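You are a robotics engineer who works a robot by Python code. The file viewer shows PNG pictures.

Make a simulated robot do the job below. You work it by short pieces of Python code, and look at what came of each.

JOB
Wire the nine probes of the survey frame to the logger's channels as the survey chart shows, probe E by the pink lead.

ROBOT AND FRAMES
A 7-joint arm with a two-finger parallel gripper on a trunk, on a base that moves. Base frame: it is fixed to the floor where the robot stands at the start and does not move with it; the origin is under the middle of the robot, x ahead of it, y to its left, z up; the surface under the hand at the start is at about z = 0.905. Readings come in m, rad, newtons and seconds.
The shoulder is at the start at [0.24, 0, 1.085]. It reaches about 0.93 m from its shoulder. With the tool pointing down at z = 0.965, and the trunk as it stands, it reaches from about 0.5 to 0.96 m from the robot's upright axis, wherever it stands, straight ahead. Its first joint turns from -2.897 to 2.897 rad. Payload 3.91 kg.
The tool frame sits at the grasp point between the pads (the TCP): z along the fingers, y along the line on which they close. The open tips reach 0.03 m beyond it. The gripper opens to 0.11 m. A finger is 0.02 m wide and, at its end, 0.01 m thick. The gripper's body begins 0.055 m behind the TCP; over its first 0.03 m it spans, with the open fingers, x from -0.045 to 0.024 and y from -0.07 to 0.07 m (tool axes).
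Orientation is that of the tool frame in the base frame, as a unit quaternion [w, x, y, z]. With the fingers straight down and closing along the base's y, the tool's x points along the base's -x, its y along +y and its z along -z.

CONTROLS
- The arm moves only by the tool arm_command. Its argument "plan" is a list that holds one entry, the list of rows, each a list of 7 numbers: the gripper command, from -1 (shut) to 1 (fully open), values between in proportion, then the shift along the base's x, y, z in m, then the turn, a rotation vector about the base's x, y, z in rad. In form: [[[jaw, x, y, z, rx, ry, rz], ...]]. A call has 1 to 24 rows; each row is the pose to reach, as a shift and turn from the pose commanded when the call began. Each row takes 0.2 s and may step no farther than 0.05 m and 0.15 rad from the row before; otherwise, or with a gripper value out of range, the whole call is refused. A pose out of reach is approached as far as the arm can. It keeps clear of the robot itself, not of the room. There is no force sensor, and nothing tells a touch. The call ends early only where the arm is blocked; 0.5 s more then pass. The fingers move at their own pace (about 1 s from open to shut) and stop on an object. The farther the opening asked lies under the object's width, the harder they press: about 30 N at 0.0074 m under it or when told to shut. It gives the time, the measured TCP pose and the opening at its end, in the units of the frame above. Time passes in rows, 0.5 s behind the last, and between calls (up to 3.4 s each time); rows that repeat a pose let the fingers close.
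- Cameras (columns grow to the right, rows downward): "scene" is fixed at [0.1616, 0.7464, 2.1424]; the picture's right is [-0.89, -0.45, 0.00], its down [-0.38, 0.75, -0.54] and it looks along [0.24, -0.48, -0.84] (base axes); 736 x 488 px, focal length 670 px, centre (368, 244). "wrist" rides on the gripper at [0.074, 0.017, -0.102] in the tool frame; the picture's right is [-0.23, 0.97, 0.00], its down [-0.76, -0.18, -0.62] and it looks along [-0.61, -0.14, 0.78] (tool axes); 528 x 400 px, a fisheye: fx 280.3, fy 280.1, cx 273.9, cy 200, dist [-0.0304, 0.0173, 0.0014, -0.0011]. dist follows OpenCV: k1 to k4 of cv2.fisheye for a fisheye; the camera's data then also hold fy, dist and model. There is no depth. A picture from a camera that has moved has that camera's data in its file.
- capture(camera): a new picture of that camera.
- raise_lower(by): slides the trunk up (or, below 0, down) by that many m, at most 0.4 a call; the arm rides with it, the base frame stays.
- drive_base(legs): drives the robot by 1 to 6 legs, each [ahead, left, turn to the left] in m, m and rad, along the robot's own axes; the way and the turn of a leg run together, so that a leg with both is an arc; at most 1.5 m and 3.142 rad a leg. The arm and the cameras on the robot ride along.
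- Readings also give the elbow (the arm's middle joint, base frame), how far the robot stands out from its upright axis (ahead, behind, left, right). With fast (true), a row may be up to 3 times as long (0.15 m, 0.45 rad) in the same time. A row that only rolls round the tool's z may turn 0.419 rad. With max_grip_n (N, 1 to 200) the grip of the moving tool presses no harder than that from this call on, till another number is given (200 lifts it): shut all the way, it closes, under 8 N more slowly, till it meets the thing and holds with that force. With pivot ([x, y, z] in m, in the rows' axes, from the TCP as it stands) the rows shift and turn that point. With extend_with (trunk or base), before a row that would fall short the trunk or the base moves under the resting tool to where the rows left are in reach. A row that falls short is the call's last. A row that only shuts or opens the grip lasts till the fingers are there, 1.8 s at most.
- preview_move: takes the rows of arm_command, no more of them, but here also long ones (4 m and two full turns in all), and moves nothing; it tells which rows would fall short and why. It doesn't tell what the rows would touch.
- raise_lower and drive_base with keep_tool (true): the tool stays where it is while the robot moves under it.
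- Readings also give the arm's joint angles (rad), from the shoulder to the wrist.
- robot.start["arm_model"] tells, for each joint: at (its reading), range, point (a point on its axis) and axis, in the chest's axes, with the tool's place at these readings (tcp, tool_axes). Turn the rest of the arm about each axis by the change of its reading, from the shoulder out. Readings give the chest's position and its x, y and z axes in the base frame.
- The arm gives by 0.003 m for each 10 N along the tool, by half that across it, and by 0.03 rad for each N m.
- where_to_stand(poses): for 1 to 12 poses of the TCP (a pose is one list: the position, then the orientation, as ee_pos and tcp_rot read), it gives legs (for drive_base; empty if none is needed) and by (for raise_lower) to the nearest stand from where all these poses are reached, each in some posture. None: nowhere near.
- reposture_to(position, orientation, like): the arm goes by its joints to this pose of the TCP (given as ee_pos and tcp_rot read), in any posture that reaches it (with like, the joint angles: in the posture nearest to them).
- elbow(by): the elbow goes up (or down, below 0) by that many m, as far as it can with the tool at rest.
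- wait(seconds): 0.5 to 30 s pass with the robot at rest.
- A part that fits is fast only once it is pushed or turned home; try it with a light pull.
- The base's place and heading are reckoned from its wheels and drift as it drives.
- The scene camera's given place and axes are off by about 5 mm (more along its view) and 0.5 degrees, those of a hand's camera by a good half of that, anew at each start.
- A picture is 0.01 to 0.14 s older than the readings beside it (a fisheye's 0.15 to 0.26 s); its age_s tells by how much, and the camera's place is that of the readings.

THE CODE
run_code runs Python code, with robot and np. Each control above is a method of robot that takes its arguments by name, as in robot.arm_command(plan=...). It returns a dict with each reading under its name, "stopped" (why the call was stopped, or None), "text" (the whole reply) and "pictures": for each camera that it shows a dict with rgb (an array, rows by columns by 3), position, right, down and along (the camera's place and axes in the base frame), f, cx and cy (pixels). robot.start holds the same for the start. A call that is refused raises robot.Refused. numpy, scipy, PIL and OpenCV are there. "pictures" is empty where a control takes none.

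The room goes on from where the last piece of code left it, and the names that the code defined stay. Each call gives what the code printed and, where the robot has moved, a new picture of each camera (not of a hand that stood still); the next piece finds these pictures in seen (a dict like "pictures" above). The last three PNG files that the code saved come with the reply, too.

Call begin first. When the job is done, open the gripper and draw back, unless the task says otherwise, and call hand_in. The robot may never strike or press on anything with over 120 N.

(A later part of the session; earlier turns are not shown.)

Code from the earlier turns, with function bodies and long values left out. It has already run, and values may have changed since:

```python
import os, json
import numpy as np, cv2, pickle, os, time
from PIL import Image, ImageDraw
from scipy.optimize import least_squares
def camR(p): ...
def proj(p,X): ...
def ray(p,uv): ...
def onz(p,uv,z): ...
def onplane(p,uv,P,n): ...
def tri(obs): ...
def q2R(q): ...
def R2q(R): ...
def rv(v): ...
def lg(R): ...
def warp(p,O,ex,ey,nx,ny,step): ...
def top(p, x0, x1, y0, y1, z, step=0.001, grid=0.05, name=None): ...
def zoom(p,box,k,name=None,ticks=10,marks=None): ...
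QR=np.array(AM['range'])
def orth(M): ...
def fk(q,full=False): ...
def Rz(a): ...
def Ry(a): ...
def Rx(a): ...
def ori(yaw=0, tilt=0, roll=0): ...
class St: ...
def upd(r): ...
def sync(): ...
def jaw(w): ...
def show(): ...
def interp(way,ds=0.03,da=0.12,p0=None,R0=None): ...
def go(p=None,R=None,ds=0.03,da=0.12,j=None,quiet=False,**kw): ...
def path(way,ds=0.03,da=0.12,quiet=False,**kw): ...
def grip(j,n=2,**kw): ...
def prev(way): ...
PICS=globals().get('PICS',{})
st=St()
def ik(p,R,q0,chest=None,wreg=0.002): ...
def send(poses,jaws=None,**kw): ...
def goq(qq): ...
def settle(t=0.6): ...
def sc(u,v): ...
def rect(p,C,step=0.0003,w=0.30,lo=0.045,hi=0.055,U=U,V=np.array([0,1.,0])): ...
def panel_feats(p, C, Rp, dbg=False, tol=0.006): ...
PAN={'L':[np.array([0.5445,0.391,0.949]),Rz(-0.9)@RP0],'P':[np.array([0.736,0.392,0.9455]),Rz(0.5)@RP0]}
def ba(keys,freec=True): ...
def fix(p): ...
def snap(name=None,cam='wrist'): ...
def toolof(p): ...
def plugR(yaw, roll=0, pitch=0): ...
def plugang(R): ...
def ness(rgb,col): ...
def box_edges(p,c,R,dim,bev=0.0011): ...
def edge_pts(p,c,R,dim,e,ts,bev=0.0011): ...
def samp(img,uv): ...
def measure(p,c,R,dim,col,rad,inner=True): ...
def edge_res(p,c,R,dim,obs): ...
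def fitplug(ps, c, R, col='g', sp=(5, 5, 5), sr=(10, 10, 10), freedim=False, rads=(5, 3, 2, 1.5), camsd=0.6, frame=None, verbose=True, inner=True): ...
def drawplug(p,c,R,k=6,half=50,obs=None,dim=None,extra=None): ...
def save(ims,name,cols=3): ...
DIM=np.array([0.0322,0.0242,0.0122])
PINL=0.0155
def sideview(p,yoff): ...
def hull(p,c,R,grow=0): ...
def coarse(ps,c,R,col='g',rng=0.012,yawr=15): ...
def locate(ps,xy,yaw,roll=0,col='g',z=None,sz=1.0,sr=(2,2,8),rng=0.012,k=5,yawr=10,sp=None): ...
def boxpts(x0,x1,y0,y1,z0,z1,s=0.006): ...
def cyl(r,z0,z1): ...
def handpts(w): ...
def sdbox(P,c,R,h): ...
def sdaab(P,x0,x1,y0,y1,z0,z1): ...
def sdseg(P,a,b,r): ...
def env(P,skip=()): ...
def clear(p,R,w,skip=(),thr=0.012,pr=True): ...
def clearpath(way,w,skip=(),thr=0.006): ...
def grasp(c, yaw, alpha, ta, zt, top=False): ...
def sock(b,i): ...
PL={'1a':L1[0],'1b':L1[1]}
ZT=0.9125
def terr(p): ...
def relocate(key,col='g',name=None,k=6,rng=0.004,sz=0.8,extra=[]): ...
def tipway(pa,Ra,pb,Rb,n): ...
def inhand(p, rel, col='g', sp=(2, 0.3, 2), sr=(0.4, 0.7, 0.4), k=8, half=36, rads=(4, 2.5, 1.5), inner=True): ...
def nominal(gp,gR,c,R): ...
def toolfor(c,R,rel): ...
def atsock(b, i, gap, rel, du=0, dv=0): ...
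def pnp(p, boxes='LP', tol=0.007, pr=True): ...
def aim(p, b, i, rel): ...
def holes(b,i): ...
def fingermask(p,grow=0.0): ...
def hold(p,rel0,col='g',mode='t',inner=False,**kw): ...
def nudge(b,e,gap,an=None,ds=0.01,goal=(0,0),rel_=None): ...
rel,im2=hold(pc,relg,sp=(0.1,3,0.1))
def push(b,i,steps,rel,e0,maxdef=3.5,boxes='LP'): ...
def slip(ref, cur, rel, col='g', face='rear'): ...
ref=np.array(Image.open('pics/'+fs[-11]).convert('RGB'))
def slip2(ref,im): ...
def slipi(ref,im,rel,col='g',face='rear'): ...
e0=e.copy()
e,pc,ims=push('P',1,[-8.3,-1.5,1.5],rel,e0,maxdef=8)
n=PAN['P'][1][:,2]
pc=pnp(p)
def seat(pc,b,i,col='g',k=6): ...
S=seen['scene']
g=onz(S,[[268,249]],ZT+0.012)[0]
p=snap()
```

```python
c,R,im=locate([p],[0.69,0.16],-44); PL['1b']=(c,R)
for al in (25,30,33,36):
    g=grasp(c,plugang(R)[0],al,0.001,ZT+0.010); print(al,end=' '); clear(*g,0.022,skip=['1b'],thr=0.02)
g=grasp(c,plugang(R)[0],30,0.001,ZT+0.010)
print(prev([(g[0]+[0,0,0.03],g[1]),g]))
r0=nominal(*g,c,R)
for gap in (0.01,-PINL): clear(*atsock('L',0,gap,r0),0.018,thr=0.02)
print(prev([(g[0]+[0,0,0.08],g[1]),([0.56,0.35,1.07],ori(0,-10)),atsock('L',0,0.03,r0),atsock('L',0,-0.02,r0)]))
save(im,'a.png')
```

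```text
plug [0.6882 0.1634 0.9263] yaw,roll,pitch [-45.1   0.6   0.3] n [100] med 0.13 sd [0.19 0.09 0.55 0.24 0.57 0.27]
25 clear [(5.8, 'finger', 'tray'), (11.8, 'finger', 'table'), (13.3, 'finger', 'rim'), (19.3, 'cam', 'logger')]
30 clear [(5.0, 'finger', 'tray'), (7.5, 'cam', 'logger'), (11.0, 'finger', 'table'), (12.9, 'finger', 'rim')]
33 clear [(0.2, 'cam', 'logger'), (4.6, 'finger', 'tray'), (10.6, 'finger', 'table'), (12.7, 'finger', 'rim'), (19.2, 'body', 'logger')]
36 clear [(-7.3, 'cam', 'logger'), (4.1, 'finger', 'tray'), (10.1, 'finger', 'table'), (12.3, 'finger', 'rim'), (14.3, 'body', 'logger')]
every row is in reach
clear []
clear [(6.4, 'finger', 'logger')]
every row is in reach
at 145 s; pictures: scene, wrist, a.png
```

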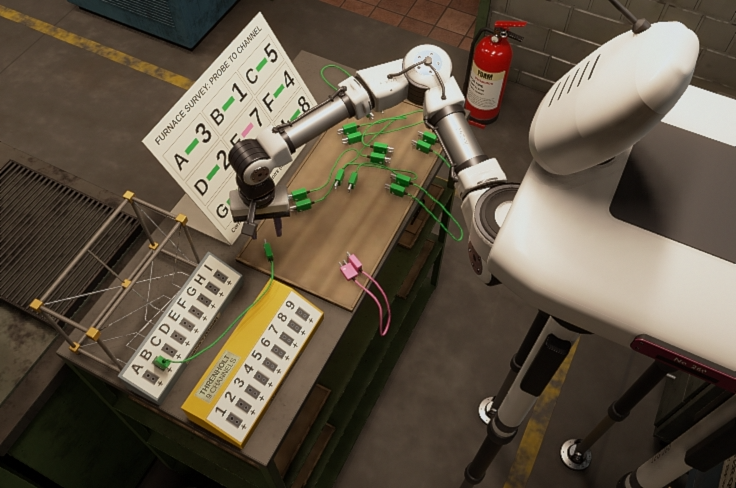

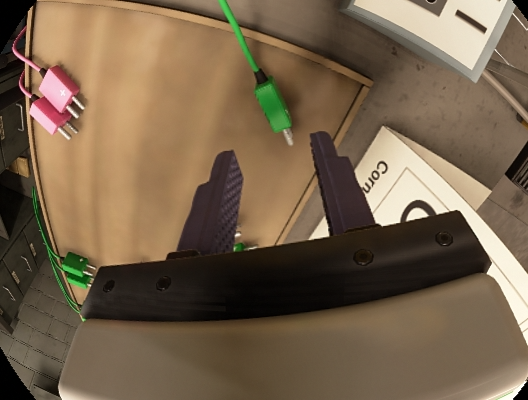

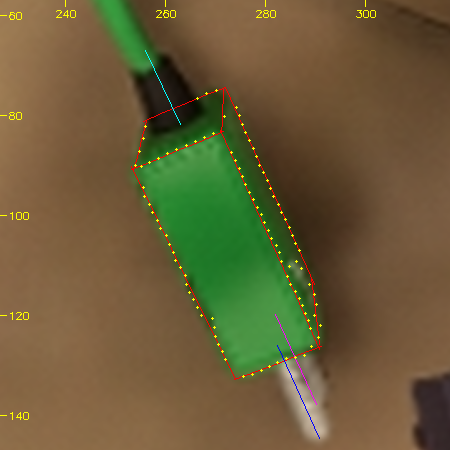

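```python
def pick(key,al,ta=0.001,zt=0.010,w=0.022,col='g',up=0.03,top=False,mode='t',close=True):
    c,R=PL[key]; g=grasp(c,plugang(R)[0],al,ta,ZT+zt,top)
    go(g[0]+[0,0,up],g[1],j=jaw(w),quiet=True); settle()
    p,im=relocate(key,col); e=terr(p); c,R=PL[key]; yaw=plugang(R)[0]
    g=grasp(c,yaw,al,ta,ZT+zt,top); clear(*g,w,skip=[key],thr=0.008)
    go(g[0]-e*[1,1,0]+[0,0,0.012],g[1],ds=0.012,quiet=True)
    go(g[0]-e*[1,1,0],g[1],ds=0.006); settle(0.5); pA=snap()
    an=plugang(R); Rn=plugR(yaw,90*np.round(an[1]/90)); r0=nominal(*g,[c[0],c[1],ZT+(0.012 if mode=='t' else 0.006)],Rn)
    if not close: return r0,[im,zoom(pA,(220,100,330,210),5)]
    print('width',grip(-1,3)); settle(0.5); pB=snap('grip')
    r1,im2=hold(pB,r0,col,mode,inner=True,k=6,half=45)
    return r0,r1,[im,zoom(pA,(220,100,330,210),5),im2]
r0,rel,ims=pick('1b',28)
go(st.cp+[0,0,0.05],ds=0.015); settle(); p=snap(); r2,im=hold(p,r0,inner=True,k=6,half=45)
save(ims+[im],'a.png',2)
```

```text
plug [0.6876 0.1646 0.9264] yaw,roll,pitch [-45.2   1.5  -0.6] n [114] med 0.17 sd [0.44 0.06 0.36 0.22 0.5  0.19]
clear [(5.3, 'finger', 'tray')]
t 148.2 p [0.6794 0.1727 0.9497] perr [ 0.4877 -1.3742  0.7116] rerr [0.31 0.16 0.01] w 0.0222 q [ 0.64  1.83 -1.81  2.12  1.3  -1.54  2.29] elb [0.5297, -0.0927, 1.2501] stop None
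width 0.0121
in hand: shift a,w,t [ 0.66 -1.35 -0.2 ] turn [ 0.01 -0.01  0.01] n 49 med 0.24 c [-0.   0.2 29.3]
t 151.7 p [0.6784 0.1723 1.0026] perr [-0.5123 -1.7742  3.6116] rerr [ 0.33  0.15 -0.1 ] w 0.0121 q [ 0.67  1.9  -1.7   2.12  1.4  -1.58  2.23] elb [0.5164, -0.0944, 1.2747] stop None
in hand: shift a,w,t [ 0.35 -1.11 -0.05] turn [ 0.01 -0.    0.  ] n 56 med 0.23 c [ 0.2  0.  28.9]
at 152 s; pictures: scene, wrist, a.png
```

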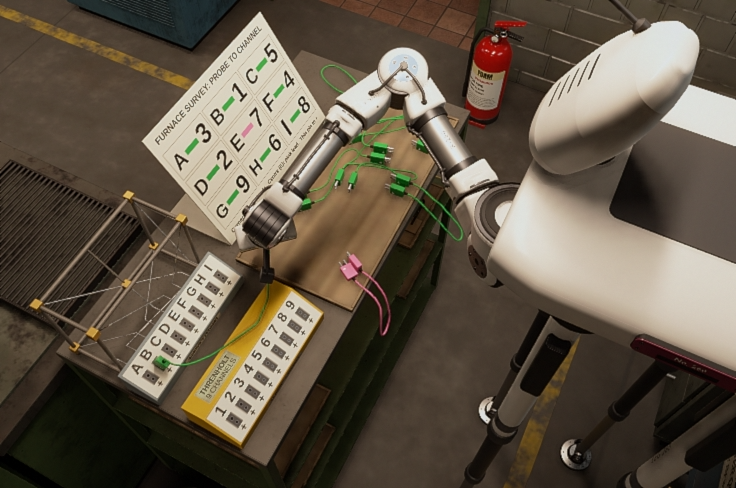

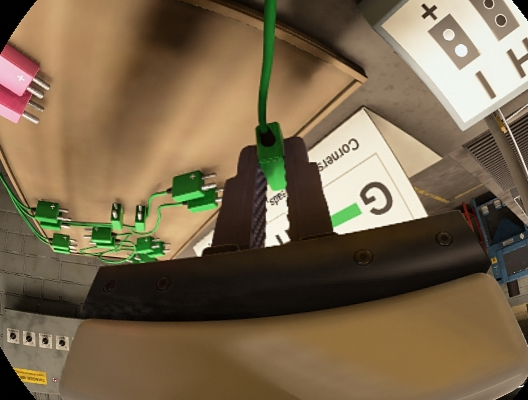

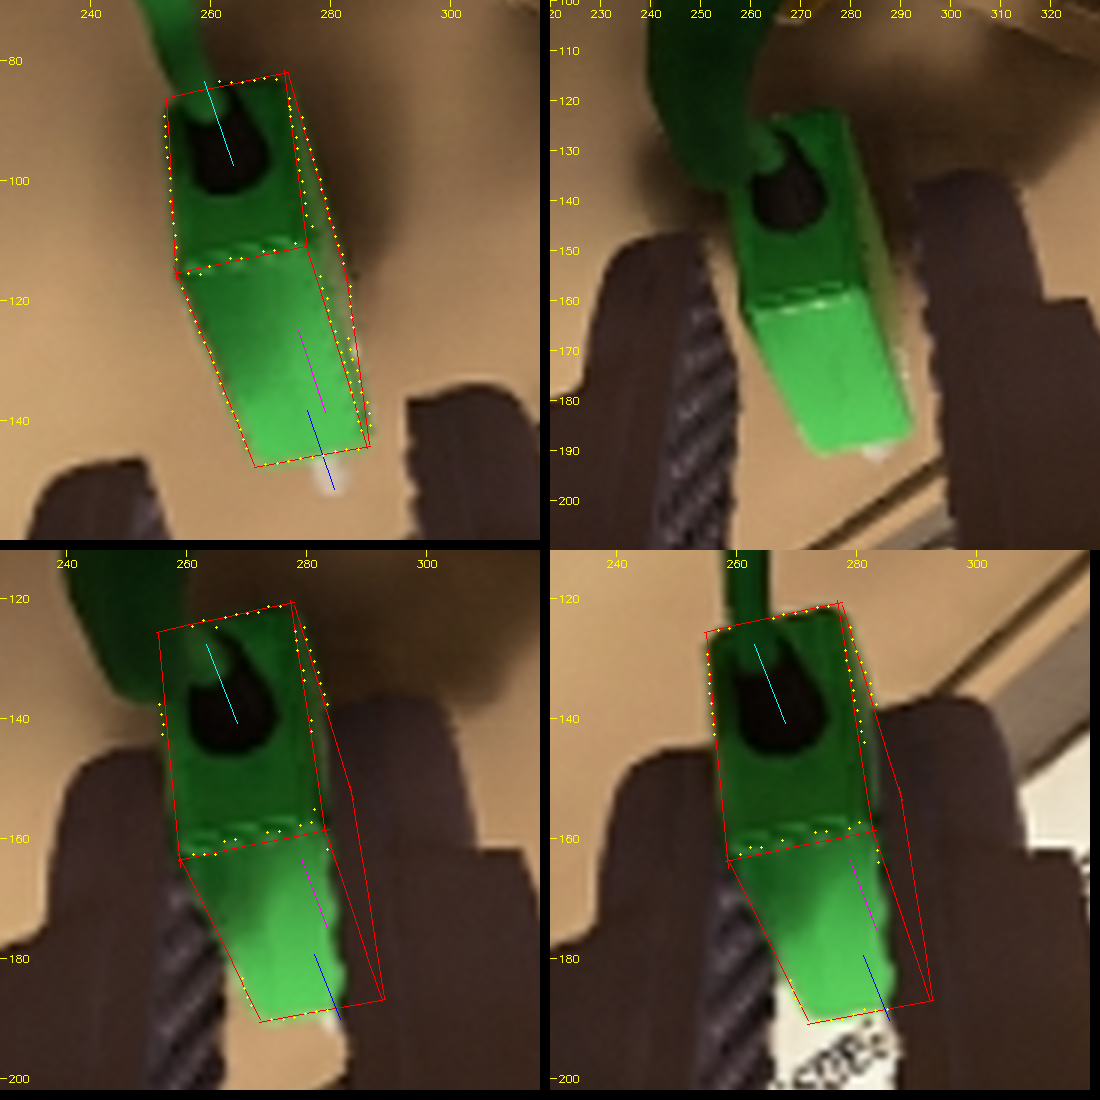

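```python
rel=((rel[0]+r2[0])/2,r0[1]); PL.pop('1b')
pre=atsock('L',0,0.04,rel)
way=[([0.64,0.25,1.08],ori(-50,0)),([0.58,0.45,1.11],ori(-55,-10)),([0.56,0.62,1.10],ori(-50,-10))]
clearpath(way,0.012); path(way,ds=0.025); settle(); S1=snap(cam='scene')
way=[([0.545,0.56,1.08],ori(-20,-20)),pre]; path(way,ds=0.02); settle(); p=snap(); pc=pnp(p,'L'); e,an=aim(pc,'L',0,rel)
print(slipi(PICS['grip']['rgb'],p['rgb'],rel))
zoom(S1,(40,230,340,488),3,'a.png',ticks=0);
```

```text
path clear {}
t 157.0 p [0.5599 0.6184 1.1002] perr [-0.1 -1.6  0.2] rerr [ 0.16  0.06 -0.15] w 0.0121 q [-0.32  1.82 -1.53  1.22  1.9  -1.55  2.44] elb [0.547, 0.2323, 1.2501] stop None
t 160.0 p [0.5284 0.5085 1.0385] perr [ 1.8761 -0.9263  0.222 ] rerr [ 0.05  0.35 -0.18] w 0.0121 q [-0.08  1.55 -1.42  1.44  2.1  -1.71  1.62] elb [0.5816, 0.1508, 1.1597] stop None
pnp n 14 med 0.07 max 0.17 corr [-0.13  1.37 -1.35  0.01  0.08  0.06] sd [0.36 0.25 0.87]
pins at u,v,n [ 1.75 -0.58 39.12] turn [-0.22  0.31 -0.39]
[-0.05 -0.19]
at 161 s; pictures: scene, wrist, a.png
```

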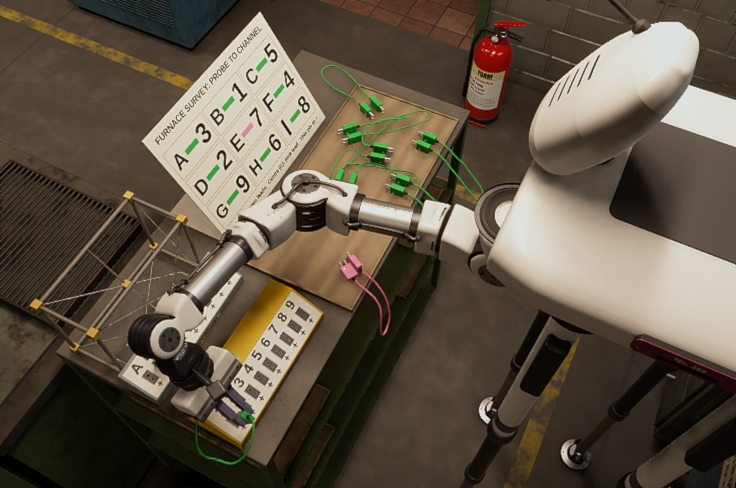

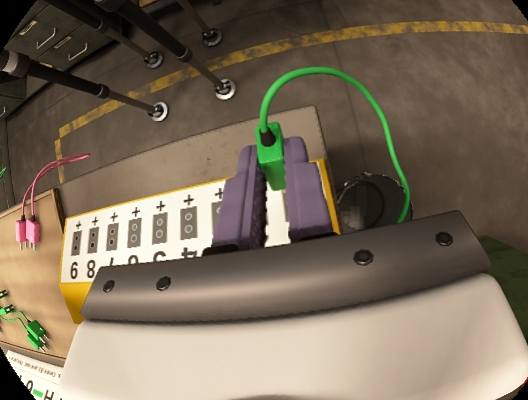

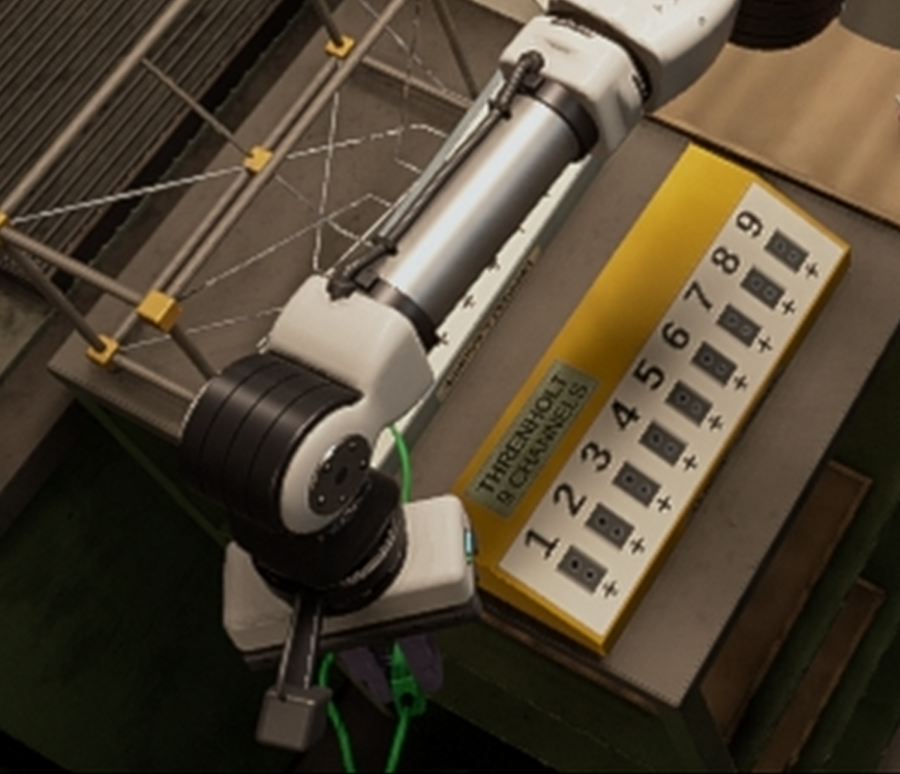

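```python
def look(b,i,rel,boxes='LP',pr=True):
    p=snap(); pc=pnp(p,boxes,pr=pr); e,an=aim(pc,b,i,rel); return pc,e,an
def approach(b,i,rel,gaps=(0.015,0.006,0.002),goal=(0,0),boxes=None):
    boxes=boxes or b
    pc,e,an=look(b,i,rel,boxes)
    for k,g in enumerate(gaps):
        assert 'corr' in pc
        nudge(b,e,g,an if k==0 else None,goal=goal,rel_=rel); pc,e,an=look(b,i,rel,boxes)
    return pc,e
pc,e=approach('L',0,rel)
r3,im=hold(pc,rel,inner=True,k=8,half=45)
e,pc,ims=push('L',0,[3,2.5,2.5],rel,e,maxdef=2,boxes='L')
save([im],'a.png'); save(ims,'b.png')
```

```text
pnp n 14 med 0.07 max 0.16 corr [-0.13  1.4  -1.32  0.    0.06  0.06] sd [0.35 0.25 0.87]
pins at u,v,n [ 1.77 -0.56 39.13] turn [-0.22  0.3  -0.4 ]
pnp n 15 med 0.08 max 0.19 corr [ 0.8   0.96 -2.62  0.05  0.06  0.01] sd [0.27 0.2  0.71]
pins at u,v,n [-1.36 -0.46 14.17] turn [-0.25 -0.32  0.26]
pnp n 16 med 0.06 max 0.22 corr [-0.48  1.55 -1.78  0.05  0.06 -0.05] sd [0.23 0.18 0.67]
pins at u,v,n [1.01 0.09 6.19] turn [-0.16 -0.23  0.2 ]
pnp n 17 med 0.1 max 1.6 corr [-0.53  1.51 -2.39  0.05  0.13  0.03] sd [0.23 0.19 0.67]
pins at u,v,n [0.4  0.61 2.42] turn [-0.2  -0.29  0.23]
in hand: shift a,w,t [ 0.01 -0.1   0.02] turn [ 0.01  0.   -0.  ] n 64 med 0.16 c [ 0.1  0.1 29.2]
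cmd -0.6 at [1.19 0.7  0.04] turn [-0.09 -0.24  0.15] lag 0.62 w 0.0121 meas n 0.6
cmd -3.1 at [ 0.4   0.72 -1.24] turn [-0.19 -0.09  0.23] lag 1.84 w 0.0121 meas n 1.0
cmd -5.6 at [-0.42  0.03 -2.59] turn [0.   0.39 0.34] lag 2.99 w 0.0121 meas n 3.0
at 168 s; pictures: scene, wrist, a.png, b.png
```

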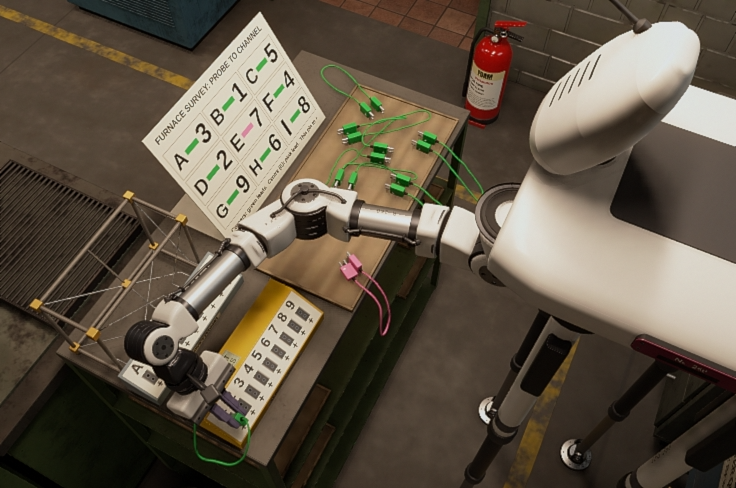

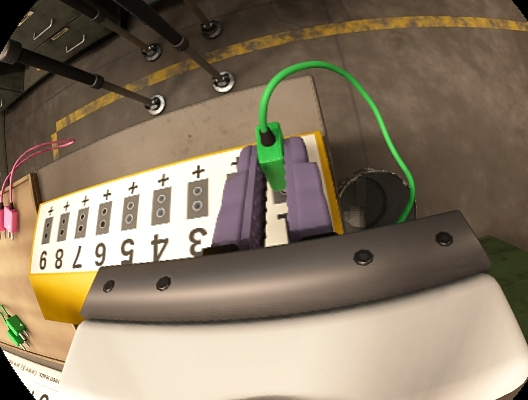

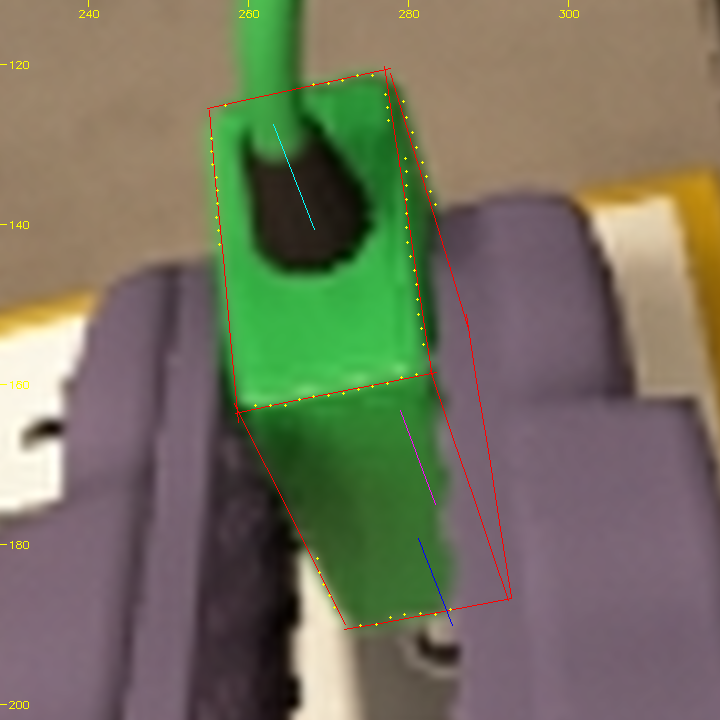

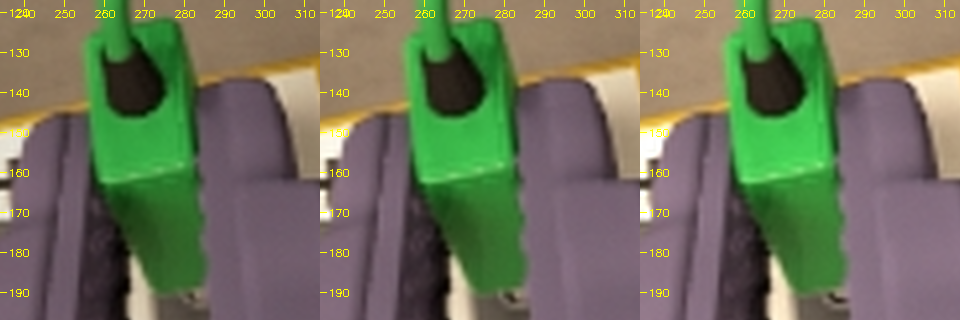

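```python
e0=e.copy(); e0[2]=-5.6
refi=PICS['grip']['rgb']
e,pc,ims=push('L',0,[2,2,2.5,2.5,2.5,2.5,2,2,2,2],rel,e0,maxdef=7,boxes='L')
print(slipi(refi,pc['rgb'],rel))
save(ims,'b.png',4)
```

```text
cmd -7.6 at [-0.43  0.07 -2.65] turn [0.08 0.41 0.31] lag 4.95 w 0.0121 meas n 5.0
cmd -9.6 at [-0.64 -0.16 -3.77] turn [0.12 0.84 0.4 ] lag 5.83 w 0.0121 meas n 6.4
cmd -12.1 at [-0.48 -0.05 -3.59] turn [0.27 1.06 0.35] lag 8.51 w 0.0121 meas n 8.8
[-0.24 -0.1 ]
at 171 s; pictures: scene, wrist, b.png
```

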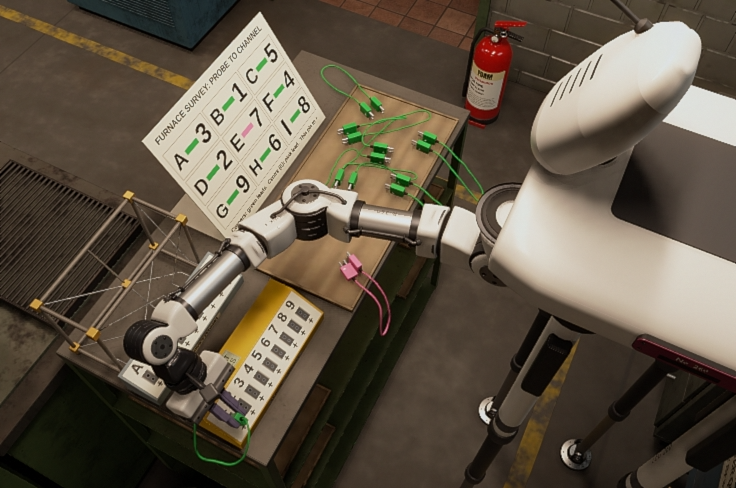

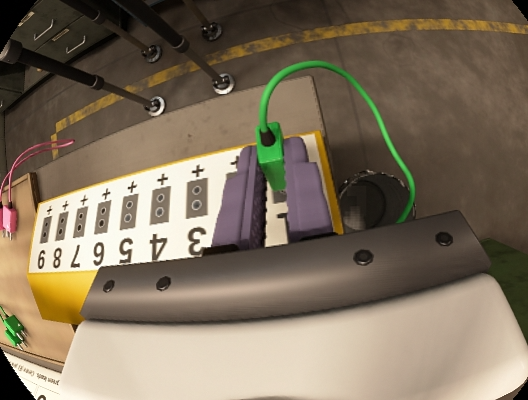

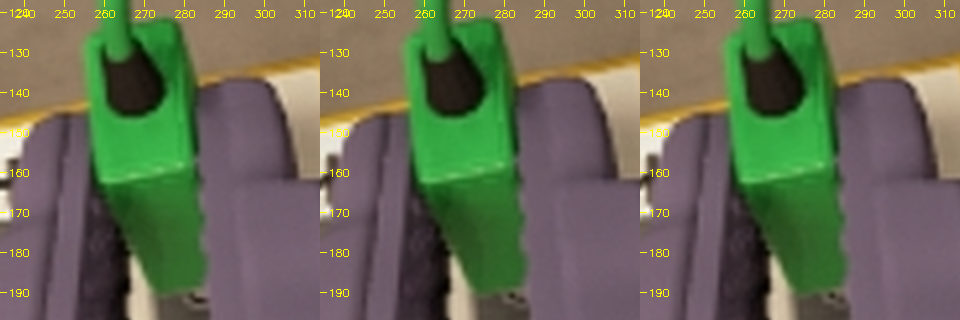

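```python
e0=e.copy(); e0[2]=-12.1
e,pc,ims=push('L',0,[-8,-2.5,-3],rel,e0,maxdef=17,boxes='L')
for k in range(2):
    nudge('L',e,0.0015 if k==0 else 0.0005,goal=(-0.8,0)); pc,e,an=look('L',0,rel,'L')
e,pc,ims=push('L',0,[2,2,2,2],rel,e,maxdef=2.5,boxes='L')
save(ims,'b.png',4)
```

```text
cmd -4.1 at [-0.36  0.11 -3.31] turn [-0.09 -0.03  0.41] lag 0.79 w 0.0121 meas n 1.0
cmd -1.6 at [-0.36  0.1  -3.27] turn [-0.09 -0.3   0.4 ] lag -1.67 w 0.0121 meas n -1.3
cmd 1.4 at [-0.38  0.1  -3.17] turn [-0.45 -0.43  0.27] lag -4.57 w 0.0121 meas n -3.7
pnp n 17 med 0.08 max 1.38 corr [ 2.74  1.38 -1.39 -0.02  0.11 -0.61] sd [0.23 0.18 0.67]
pins at u,v,n [1.69 0.99 5.24] turn [-0.2  -0.12 -0.09]
pnp n 16 med 0.06 max 0.28 corr [ 3.51  2.02 -1.79  0.03  0.06 -0.57] sd [0.21 0.19 0.65]
pins at u,v,n [-0.98  0.99  0.78] turn [-0.23 -0.01 -0.05]
cmd -1.2 at [-1.3   0.38 -0.59] turn [-0.12 -0.04 -0.15] lag 0.63 w 0.0121 meas n 0.7
cmd -3.2 at [-0.89  0.68 -1.23] turn [-0.12  0.16 -0.11] lag 1.98 w 0.0121 meas n 1.9
cmd -5.2 at [-0.39  0.12 -2.37] turn [-0.29  0.17 -0.  ] lag 2.84 w 0.0121 meas n 3.4
at 180 s; pictures: scene, wrist, b.png
```

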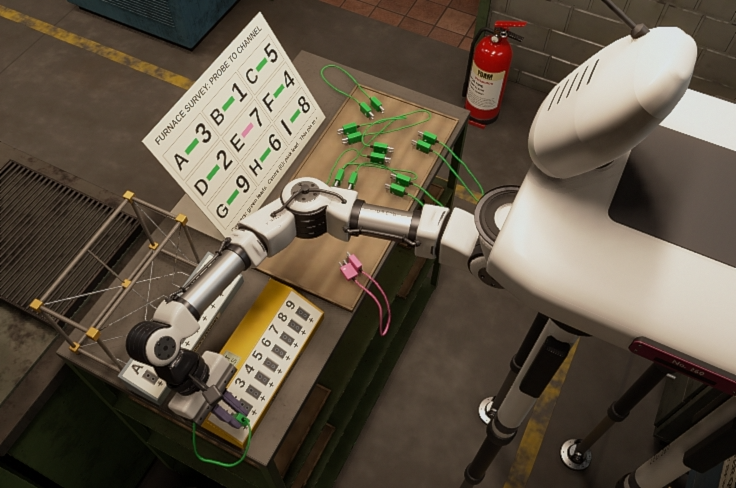

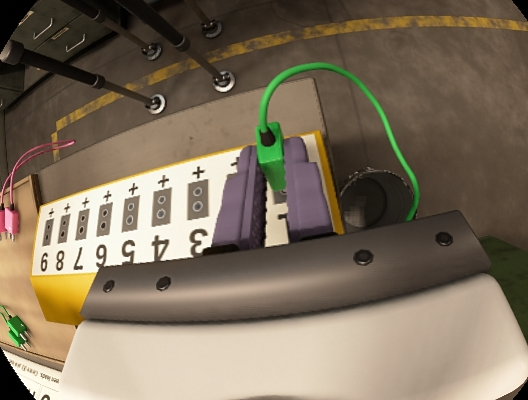

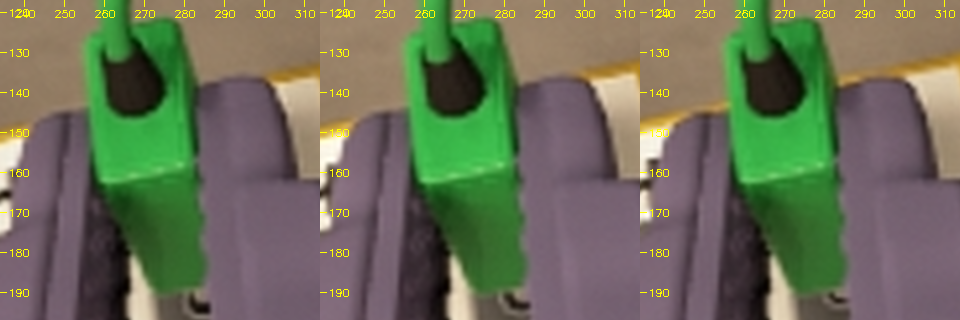

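```python
def state(b,i,rel,boxes=None):
    p=snap(); pc=pnp(p,boxes or b,pr=False); tp,tR=toolof(pc); c=tp+tR@rel[0]; R=tR@rel[1]; S,Rs=sock(b,i); Rp=PAN[b][1]
    e=Rp.T@(c+R[:,0]*(DIM[0]/2+PINL)-S)*1e3; an=np.degrees(Rp.T@lg(R@Rs.T))
    ce=Rp.T@(st.cp+st.cR@(rel[0]+rel[1][:,0]*(DIM[0]/2+PINL))-S)*1e3; can=np.degrees(Rp.T@lg(st.cR@rel[1]@Rs.T))
    print('at',e.round(2),'turn',an.round(2),'| cmd',ce.round(2),can.round(2),'| lag',(e-ce).round(2)); return pc,e,an,ce
def mv(b,d,an=(0,0,0),rel_=None,t=0.5):
    r_=rel if rel_ is None else rel_; Rp=PAN[b][1]; D=rv(Rp@np.radians(an)); arm=st.cR@(r_[0]+r_[1][:,0]*(DIM[0]/2+PINL))
    go(st.cp+Rp@np.array(d,float)*1e-3+arm-D@arm,D@st.cR,ds=0.003,quiet=True); settle(t)
pc,e,an,ce=state('L',0,rel)
for d in ([0.7,-0.6,-1],[0.7,0,0],[0,-0.7,0],[-0.7,0,0],[-0.7,0,0],[0,0.7,0]):
    mv('L',d); pc,e,an,ce=state('L',0,rel)
```

```text
at [-0.39  0.1  -2.4 ] turn [-0.29  0.18 -0.  ] | cmd [-4.33 -0.16 -3.55] [ 0.22 -0.3   0.4 ] | lag [3.94 0.26 1.15]
at [-0.55 -0.11 -2.82] turn [-0.27  0.4   0.07] | cmd [-3.63 -0.76 -4.55] [ 0.22 -0.3   0.4 ] | lag [3.08 0.65 1.74]
at [-0.38  0.08 -2.56] turn [-0.13  0.52  0.  ] | cmd [-2.93 -0.76 -4.55] [ 0.22 -0.3   0.4 ] | lag [2.55 0.83 1.99]
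at [-0.5  -0.11 -2.84] turn [-0.16  0.52  0.01] | cmd [-2.93 -1.46 -4.55] [ 0.22 -0.3   0.4 ] | lag [2.43 1.34 1.71]
at [-0.41  0.02 -2.65] turn [-0.04  0.36 -0.09] | cmd [-3.63 -1.46 -4.55] [ 0.22 -0.3   0.4 ] | lag [3.22 1.48 1.9 ]
at [-0.39 -0.06 -2.65] turn [ 0.1   0.18 -0.22] | cmd [-4.33 -1.46 -4.55] [ 0.22 -0.3   0.4 ] | lag [3.94 1.4  1.9 ]
at [-0.48 -0.11 -2.75] turn [ 0.08  0.15 -0.2 ] | cmd [-4.33 -0.76 -4.55] [ 0.22 -0.3   0.4 ] | lag [3.85 0.65 1.8 ]
at 185 s; pictures: scene, wrist
```

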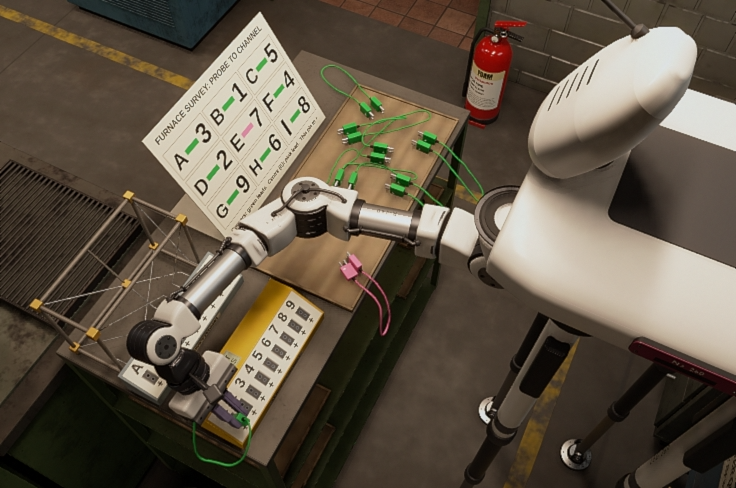

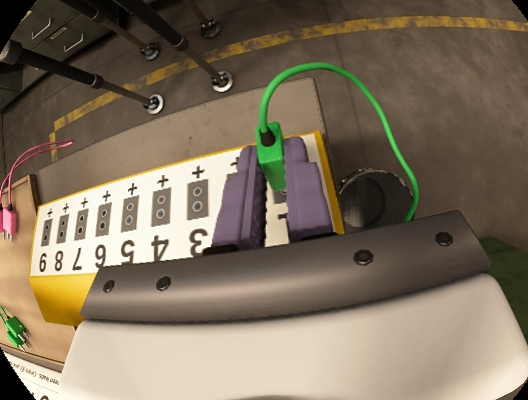

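```python
mv('L',[0.7,0,3]); state('L',0,rel); mv('L',[0,0,2]); state('L',0,rel); mv('L',[0,0,2]); state('L',0,rel);  mv('L',[0,0,5]); pc,e,an,ce=state('L',0,rel)
def loadpic(n):
    j=json.load(open('pics/%03d_wrist.json'%n)); return j
fs=sorted(f for f in os.listdir('pics') if f.endswith('wrist.json'))
for f in fs:
    j=json.load(open('pics/'+f))
    if 235<int(f[:3])<275: print(f,{k:j[k] for k in j if k in('position','at','time','clock')})
print(j)
```

```text
at [-0.38 -0.04 -2.52] turn [-0.12 -0.11 -0.08] | cmd [-3.63 -0.76 -1.55] [ 0.22 -0.3   0.4 ] | lag [ 3.25  0.72 -0.97]
at [-0.74 -0.62 -1.45] turn [-0.15 -0.01 -0.1 ] | cmd [-3.63 -0.76  0.45] [ 0.22 -0.3   0.4 ] | lag [ 2.89  0.13 -1.89]
at [-1.04 -0.24  0.72] turn [-0.19 -0.11 -0.09] | cmd [-3.63 -0.76  2.45] [ 0.22 -0.3   0.4 ] | lag [ 2.6   0.52 -1.73]
at [-1.03 -0.48  6.28] turn [-0.2  -0.08 -0.05] | cmd [-3.63 -0.76  7.45] [ 0.22 -0.3   0.4 ] | lag [ 2.6   0.27 -1.17]
237_wrist.json {'position': [0.6574, 0.4963, 1.1068]}
240_wrist.json {'position': [0.6575, 0.4965, 1.1069]}
247_wrist.json {'position': [0.6201, 0.362, 1.131]}
248_wrist.json {'position': [0.6201, 0.362, 1.131]}
254_wrist.json {'position': [0.6676, 0.2192, 1.1047]}
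255_wrist.json {'position': [0.6676, 0.2192, 1.1047]}
258_wrist.json {'position': [0.6676, 0.2192, 1.1047]}
262_wrist.json {'position': [0.6116, 0.2645, 1.0375]}
266_wrist.json {'position': [0.6121, 0.2653, 1.0068]}
269_wrist.json {'position': [0.6122, 0.2653, 1.0068]}
273_wrist.json {'position': [0.6128, 0.2649, 1.0579]}
274_wrist.json {'position': [0.6128, 0.2649, 1.0579]}
{'position': [0.531, 0.5254, 1.1345], 'right': [0.2038, 0.9715, -0.1211], 'down': [0.9734, -0.1879, 0.1307], 'along': [0.1042, -0.1446, -0.984], 'f': 280.3, 'cx': 273.9, 'cy': 200.0, 'fy': 280.1, 'dist': [-0.0304, 0.0173, 0.0014, -0.0011], 'model': 'fisheye', 'age_s': 0.188}
at 189 s; pictures: scene, wrist
```

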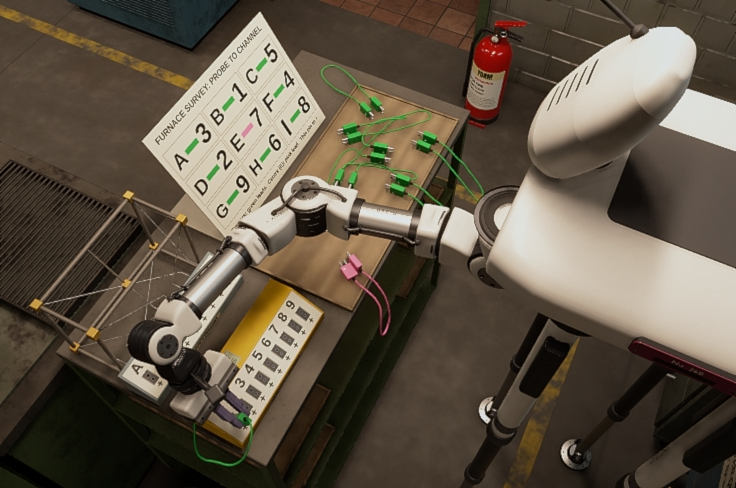

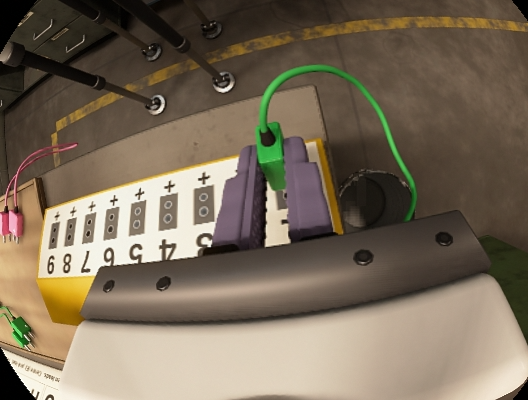

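```python
def loadpic(n):
    j=json.load(open('pics/%03d_wrist.json'%n)); p={k:(np.array(v) if isinstance(v,list) else v) for k,v in j.items()}
    p['rgb']=np.array(Image.open('pics/%03d_wrist.png'%n).convert('RGB')); p['pos0']=p['position'].copy(); p['R0']=camR(p); return fix(p)
c,R=PL['pb']; print('plus in plug frame',R.T@(onplane(PICS['t4'],[[323.7,67.6]],c+R[:,2]*0.006*np.sign(R[2,2]),R[:,2])[0]-c)*1e3)
ims=[]
for n in (237,247,254,262,266):
    p=loadpic(n); cc=np.array([0.688,0.164,0.926]); u,v=proj(p,cc)[0]; print(n,u,v)
    if not(10<u<520 and 10<v<390): continue
    c,R=fitplug([p],cc,plugR(-45),sp=(2,2,1),sr=(2,3,2),rads=(4,2,1.5))
    sg=np.sign(R[:,2]@(p['position']-c))
    mk=[c+R@[0.0095,w_,sg*0.006] for w_ in (-0.0055,)]
    u,v=proj(p,c)[0]; ims.append(zoom(p,(u-38,v-38,u+38,v+38),7,marks=proj(p,mk)))
save(ims,'a.png')
```

```text
plus in plug frame [ 6.9582 -7.8197 -6.    ]
237 2.35793495024609 181.6601330440243
247 -21.580766049623207 -69.91418673696029
254 272.91099518603903 101.69822731601991
plug [0.6882 0.1636 0.9268] yaw,roll,pitch [-45.3   0.5   0.3] n [102] med 0.1 sd [0.19 0.08 0.53 0.23 0.56 0.26]
262 269.93791786801694 116.01846729945399
plug [0.687  0.1653 0.9271] yaw,roll,pitch [-45.3   1.2  -0.1] n [115] med 0.15 sd [0.47 0.07 0.39 0.22 0.51 0.19]
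266 274.85803260202783 159.03558641488064
plug [0.6881 0.164  0.9247] yaw,roll,pitch [-45.2   1.7   0. ] n [114] med 0.16 sd [0.41 0.06 0.25 0.22 0.33 0.2 ]
at 189 s; pictures: a.png
```

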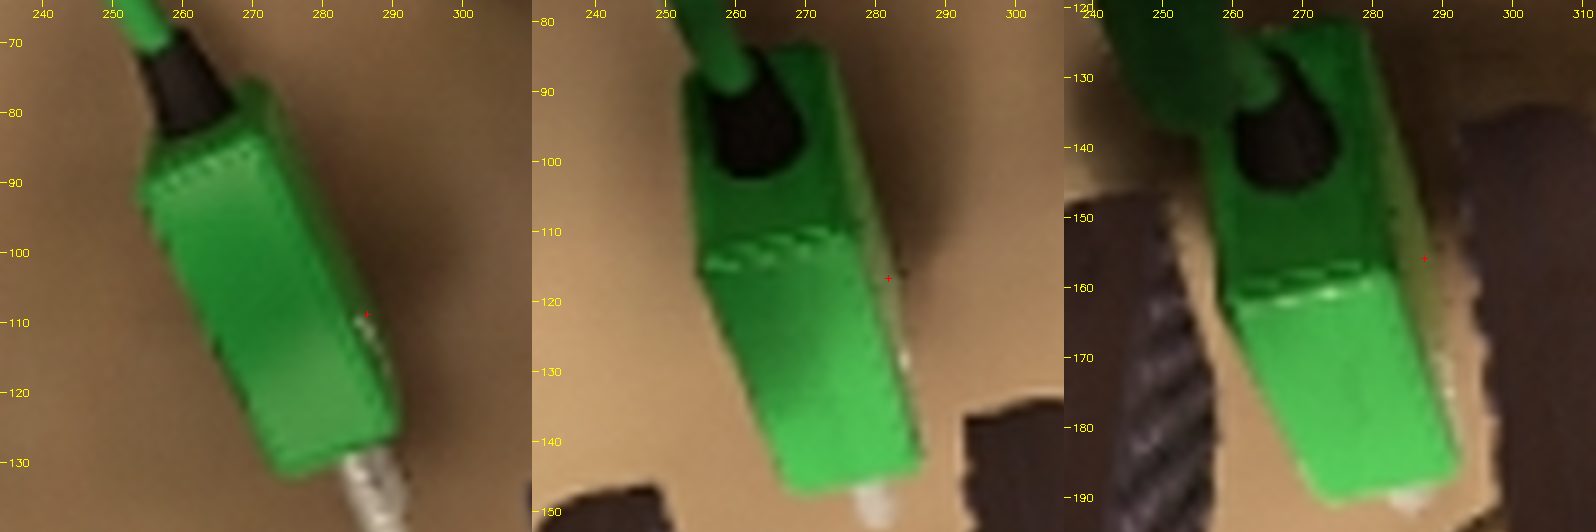

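```python
relx=(rel[0].copy(),rel[1]@np.diag([1.,-1,-1]))
def reregister(b,p):
    pc=pnp(p,b); D=camR(p)@camR(pc).T; t=p['position']-D@pc['position']
    yaw=lg(D)[2]; C,R=PAN[b]; C2=D@C+t; Dz=rv([0,0,yaw]); print('panel',b,'moves',((C2-C)*1e3).round(1),'yaw',np.degrees(yaw).round(2))
    return C2,yaw
go(st.cp+PAN['L'][1][:,2]*0.06+[0,0,0.02],ds=0.02); settle(); p=snap(); print(reregister('L',p))
tgt=atsock('L',0,0.05,relx); print(tgt)
for g in (0.05,0.0,-PINL): clear(*atsock('L',0,g,relx),0.018,thr=0.03)
S,Rs=sock('L',0)
for sg in (1,-1):
    for cen in ([0.52,0.48,1.10],[0.56,0.42,1.12]):
        way=[toolfor(np.array(cen),rv(Rs[:,0]*np.radians(sg*a))@Rs,rel) for a in range(0,181,30)]+[tgt,atsock('L',0,-0.022,relx)]
        print(sg,cen,prev(way))
```

```text
t 190.4 p [0.5095 0.5095 1.0817] perr [0.1605 0.5114 1.4954] rerr [ 0.07  0.07 -0.16] w 0.0121 q [-0.09  1.61 -1.36  1.48  2.15 -1.74  1.69] elb [0.5804, 0.1574, 1.1838] stop None
pnp n 11 med 0.09 max 0.15 corr [ 2.43  1.2  -1.58  0.03 -0.02 -0.52] sd [0.54 0.34 1.04]
panel L moves [-1.4 -1.   1.6] yaw 0.52
(array([0.5435, 0.3884, 0.9534]), np.float64(0.009019272338177453))
(array([0.477 , 0.5105, 1.0211]), array([[-0.0364, -0.0178,  0.9992],
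       [ 0.0012, -0.9998, -0.0178],
       [ 0.9993,  0.0006,  0.0364]]))
clear []
clear [(22.3, 'finger', 'logger'), (27.9, 'body', 'table')]
clear [(6.8, 'finger', 'logger'), (12.4, 'body', 'table')]
1 [0.52, 0.48, 1.1] would fall short: row 5, 6, 7, 8, 9 (row 5: joint 4, 7 at its end (1 is at the shoulder); short by 0.008 m and 0.262 rad; another posture of the arm reaches the last pose; with extend_with the robot looks for a place from which the rows are in reach)
1 [0.56, 0.42, 1.12] would fall short: row 5, 6, 7, 8, 9 (row 5: joint 4, 7 at its end (1 is at the shoulder); short by 0.009 m and 0.297 rad; another posture of the arm reaches the last pose; with extend_with the robot looks for a place from which the rows are in reach)
-1 [0.52, 0.48, 1.1] would fall short: row 3, 4, 5, 6, 7, 8, 9 (row 3: joint 2, 6 at its end (1 is at the shoulder); short by 0.008 m and 0.332 rad; another posture of the arm reaches the last pose; with extend_with the robot looks for a place from which the rows are in reach)
-1 [0.56, 0.42, 1.12] would fall short: row 3, 4, 5, 6, 7, 8, 9 (row 3: joint 2, 6 at its end (1 is at the shoulder); short by 0.011 m and 0.454 rad; another posture of the arm reaches the last pose; with extend_with the robot looks for a place from which the rows are in reach)
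at 192 s; pictures: scene, wrist
```

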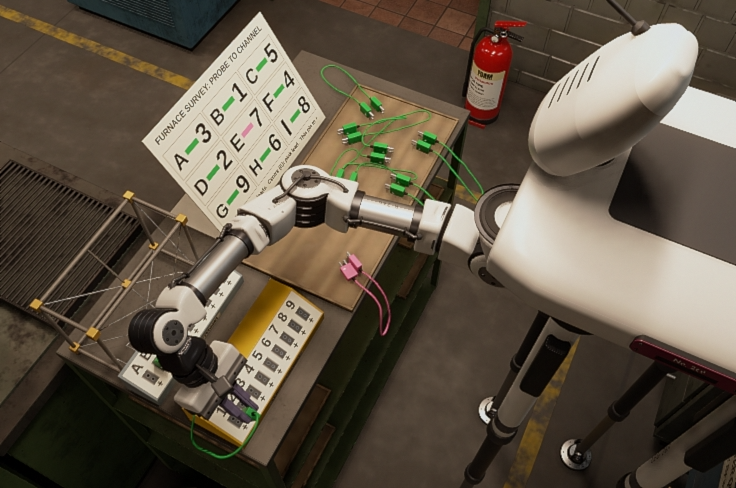

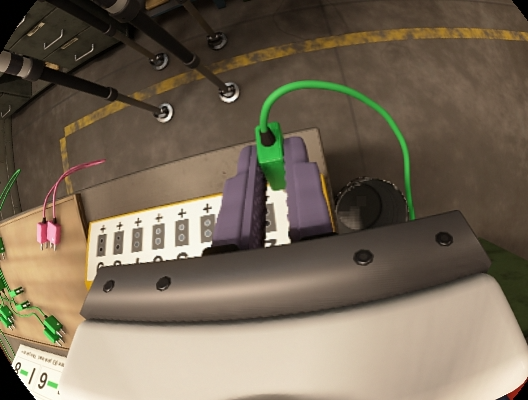

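```python
def iks(p,R,n=40,seed=0):
    rng=np.random.default_rng(seed); out=[]
    for k in range(n):
        q0=st.q+rng.normal(0,[.6,.3,.5,.4,1,.7,2]); q,e=ik(p,R,np.clip(q0,QR[:,0]+.1,QR[:,1]-.1))
        if e<1e-3:
            m=np.minimum(q-QR[:,0],QR[:,1]-q).min(); out.append((round(m,2),q.round(2),(fk(q,True)[2][3]+st.chest).round(2)))
    out.sort(key=lambda t:-t[0]); return out
for o in iks(*atsock('L',0,0.0,relx))[:12]: print(o)
way=[([0.55,0.45,1.13],ori(a,0)) for a in (0,45,90,135,180)]+[([0.52,0.49,1.10],ori(179,-45)),tgt,atsock('L',0,-0.022,relx)]
print(prev(way))
```

```text
(np.float64(0.64), array([ 0.67, -0.52, -1.8 ,  1.92,  1.27,  0.98,  1.09]), array([0.1 , 0.23, 0.85]))
(np.float64(0.64), array([ 0.73, -0.43, -1.91,  1.92,  1.34,  1.06,  1.06]), array([0.13, 0.22, 0.84]))
(np.float64(0.6), array([ 0.76, -0.4 , -1.97,  1.92,  1.37,  1.1 ,  1.05]), array([0.14, 0.22, 0.83]))
(np.float64(0.6), array([ 0.66, -0.55, -1.76,  1.92,  1.24,  0.94,  1.1 ]), array([0.09, 0.24, 0.86]))
(np.float64(0.58), array([ 0.77, -0.39, -1.98,  1.92,  1.38,  1.11,  1.05]), array([0.14, 0.22, 0.83]))
(np.float64(0.58), array([ 0.65, -0.57, -1.74,  1.92,  1.22,  0.92,  1.11]), array([0.09, 0.24, 0.86]))
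(np.float64(0.57), array([ 0.65, -0.58, -1.74,  1.92,  1.21,  0.92,  1.11]), array([0.09, 0.24, 0.86]))
(np.float64(0.47), array([ 0.63, -0.68, -1.65,  1.92,  1.1 ,  0.82,  1.17]), array([0.06, 0.25, 0.88]))
(np.float64(0.45), array([-2.41,  1.33,  1.91,  1.92, -0.18,  0.5 ,  2.14]), array([-0.01,  0.35,  1.06]))
(np.float64(0.41), array([-2.45,  1.21,  1.84,  1.92,  0.14,  0.5 ,  1.88]), array([-0.01,  0.33,  1.03]))
(np.float64(0.39), array([-2.47,  1.14,  1.79,  1.92,  0.33,  0.51,  1.72]), array([-0.  ,  0.32,  1.  ]))
(np.float64(0.38), array([-2.48,  1.08,  1.76,  1.92,  0.47,  0.54,  1.61]), array([-0.  ,  0.31,  0.98]))
would fall short: row 5, 6, 7, 8, 9 (row 5: joint 2, 7 at its end (1 is at the shoulder); short by 0.002 m and 1.536 rad; another posture of the arm reaches the last pose; with extend_with the robot looks for a place from which the rows are in reach)
at 192 s; pictures: scene, wrist
```

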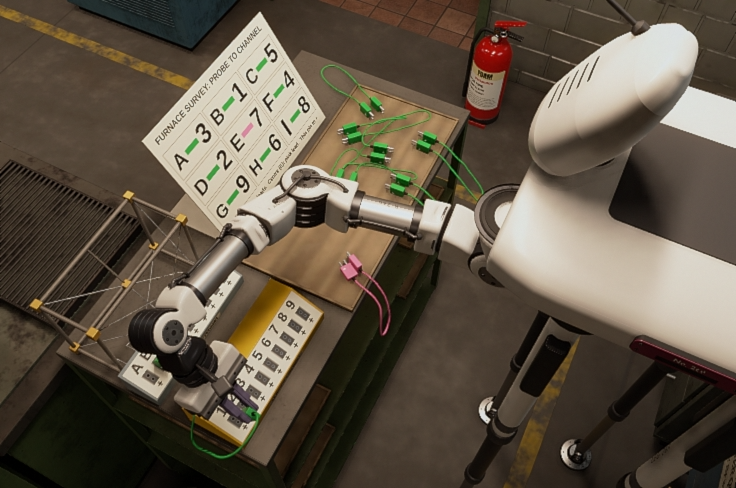

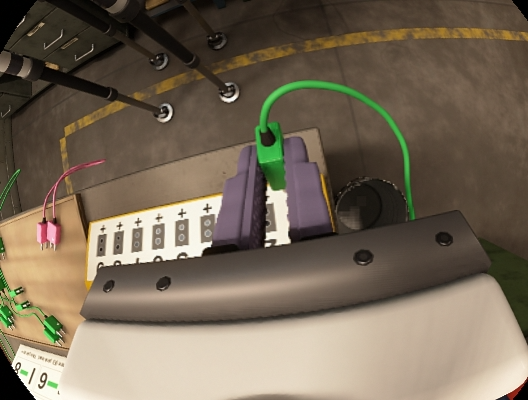

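```python
def swivels(p,R,chest=None):
    out=[]
    for q3 in np.arange(-2.5,-0.7,0.25):
        best=None
        for q7 in (-2,0,2):
            q0=np.array([0.3,1.9,q3,1.8,1.3,-1.5,q7])
            ch=st.chest if chest is None else chest
            def f(q):
                P,Rq=fk(q); return np.r_[(P+ch-p)*3,lg(Rq@R.T),(q[2]-q3)]
            r=least_squares(f,q0); q=r.x; q[6]=(q[6]+np.pi)%(2*np.pi)-np.pi
            if r.cost<1e-8 and q[5]<0: best=q; break
        if best is not None: print(best.round(2),'margin %.2f'%np.minimum(best-QR[:,0],QR[:,1]-best).min(),(fk(best,True)[2][3]+ch).round(2))
print('beta 62'); swivels(*atsock('L',0,0.0,relx))
r56=nominal(*grasp([0,0],0,56,0.005,0.013),[0,0,0.012],plugR(0,180))
print('beta 34'); swivels(*atsock('L',0,0.0,r56))
```

```text
beta 62
[-0.84  1.94 -2.5   1.92  0.98 -2.08 -0.39] margin -0.07 [0.44 0.36 1.26]
[-0.64  1.75 -2.25  1.92  0.66 -2.28 -0.62] margin -0.27 [0.5  0.32 1.2 ]
[-0.45  1.45 -2.    1.92  0.09 -2.41 -1.07] margin -0.40 [0.53 0.27 1.1 ]
[-0.33  1.07 -1.75  1.92 -0.6  -2.3  -1.63] margin -0.30 [0.51 0.22 0.98]
[-0.3   0.69 -1.5   1.92 -1.04 -2.03 -1.94] margin -0.02 [0.44 0.19 0.88]
[-0.39  0.45 -1.25  1.92 -1.25 -1.8  -2.05] margin 0.21 [0.37 0.18 0.84]
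[-0.55  0.32 -1.    1.92 -1.36 -1.66 -2.08] margin 0.34 [0.32 0.18 0.83]
[-0.75  0.25 -0.75  1.92 -1.42 -1.58 -2.1 ] margin 0.43 [0.29 0.19 0.82]
beta 34
[-0.81  2.26 -2.5   2.02  1.31 -1.49 -0.47] margin -0.09 [0.42 0.32 1.37]
[-0.62  2.1  -2.25  2.02  1.17 -1.7  -0.54] margin 0.06 [0.47 0.3  1.32]
[-0.45  1.85 -2.    2.02  0.95 -1.95 -0.69] margin 0.05 [0.53 0.27 1.25]
[-0.34  1.5  -1.75  2.02  0.56 -2.21 -1.  ] margin -0.20 [0.55 0.24 1.13]
[-0.31  1.1  -1.5   2.02 -0.03 -2.32 -1.51] margin -0.31 [0.52 0.22 1.  ]
[-0.39  0.78 -1.25  2.02 -0.5  -2.23 -1.92] margin -0.23 [0.46 0.22 0.91]
[-0.54  0.59 -1.    2.02 -0.75 -2.11 -2.13] margin -0.10 [0.4  0.23 0.87]
[-0.72  0.47 -0.75  2.02 -0.9  -2.   -2.24] margin 0.01 [0.35 0.23 0.85]
at 192 s; pictures: none, as the robot has not moved
```

```python
for dy in (-0.12,-0.2):
    print(dy); swivels(*atsock('L',0,0.0,relx),chest=st.chest+[0,dy,0])
print(st.chest)
```

```text
-0.12
[-1.    1.83 -2.5   1.47  0.93 -1.96 -0.66] margin 0.05 [0.4  0.28 1.23]
[-0.86  1.69 -2.25  1.47  0.64 -2.1  -0.82] margin -0.09 [0.44 0.26 1.18]
[-0.74  1.5  -2.    1.47  0.26 -2.2  -1.06] margin -0.19 [0.47 0.23 1.12]
[-0.67  1.28 -1.75  1.47 -0.18 -2.21 -1.35] margin -0.20 [0.47 0.21 1.05]
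[-0.65  1.05 -1.5   1.47 -0.58 -2.12 -1.61] margin -0.11 [0.45 0.19 0.98]
[-0.7   0.85 -1.25  1.47 -0.88 -1.99 -1.78] margin 0.02 [0.42 0.17 0.93]
[-0.8   0.71 -1.    1.47 -1.09 -1.85 -1.87] margin 0.15 [0.38 0.17 0.9 ]
[-0.94  0.61 -0.75  1.47 -1.24 -1.73 -1.92] margin 0.27 [0.34 0.17 0.88]
-0.2
[-1.14  1.7  -2.5   1.06  0.88 -1.84 -0.87] margin 0.07 [0.36 0.23 1.18]
[-1.03  1.6  -2.25  1.06  0.6  -1.94 -0.98] margin 0.07 [0.39 0.21 1.15]
[-0.96  1.48 -2.    1.06  0.29 -2.   -1.12] margin 0.00 [0.41 0.2  1.11]
[-0.91  1.33 -1.75  1.06 -0.03 -2.02 -1.29] margin -0.02 [0.41 0.19 1.07]
[-0.9   1.19 -1.5   1.06 -0.35 -1.99 -1.45] margin 0.01 [0.41 0.17 1.03]
[-0.93  1.05 -1.25  1.06 -0.64 -1.93 -1.58] margin 0.08 [0.39 0.16 0.99]
[-1.    0.94 -1.    1.06 -0.89 -1.84 -1.68] margin 0.17 [0.37 0.16 0.96]
[-1.09  0.85 -0.75  1.06 -1.09 -1.75 -1.74] margin 0.26 [0.34 0.16 0.94]
[0.127  0.0895 1.161 ]
at 192 s; pictures: none, as the robot has not moved
```

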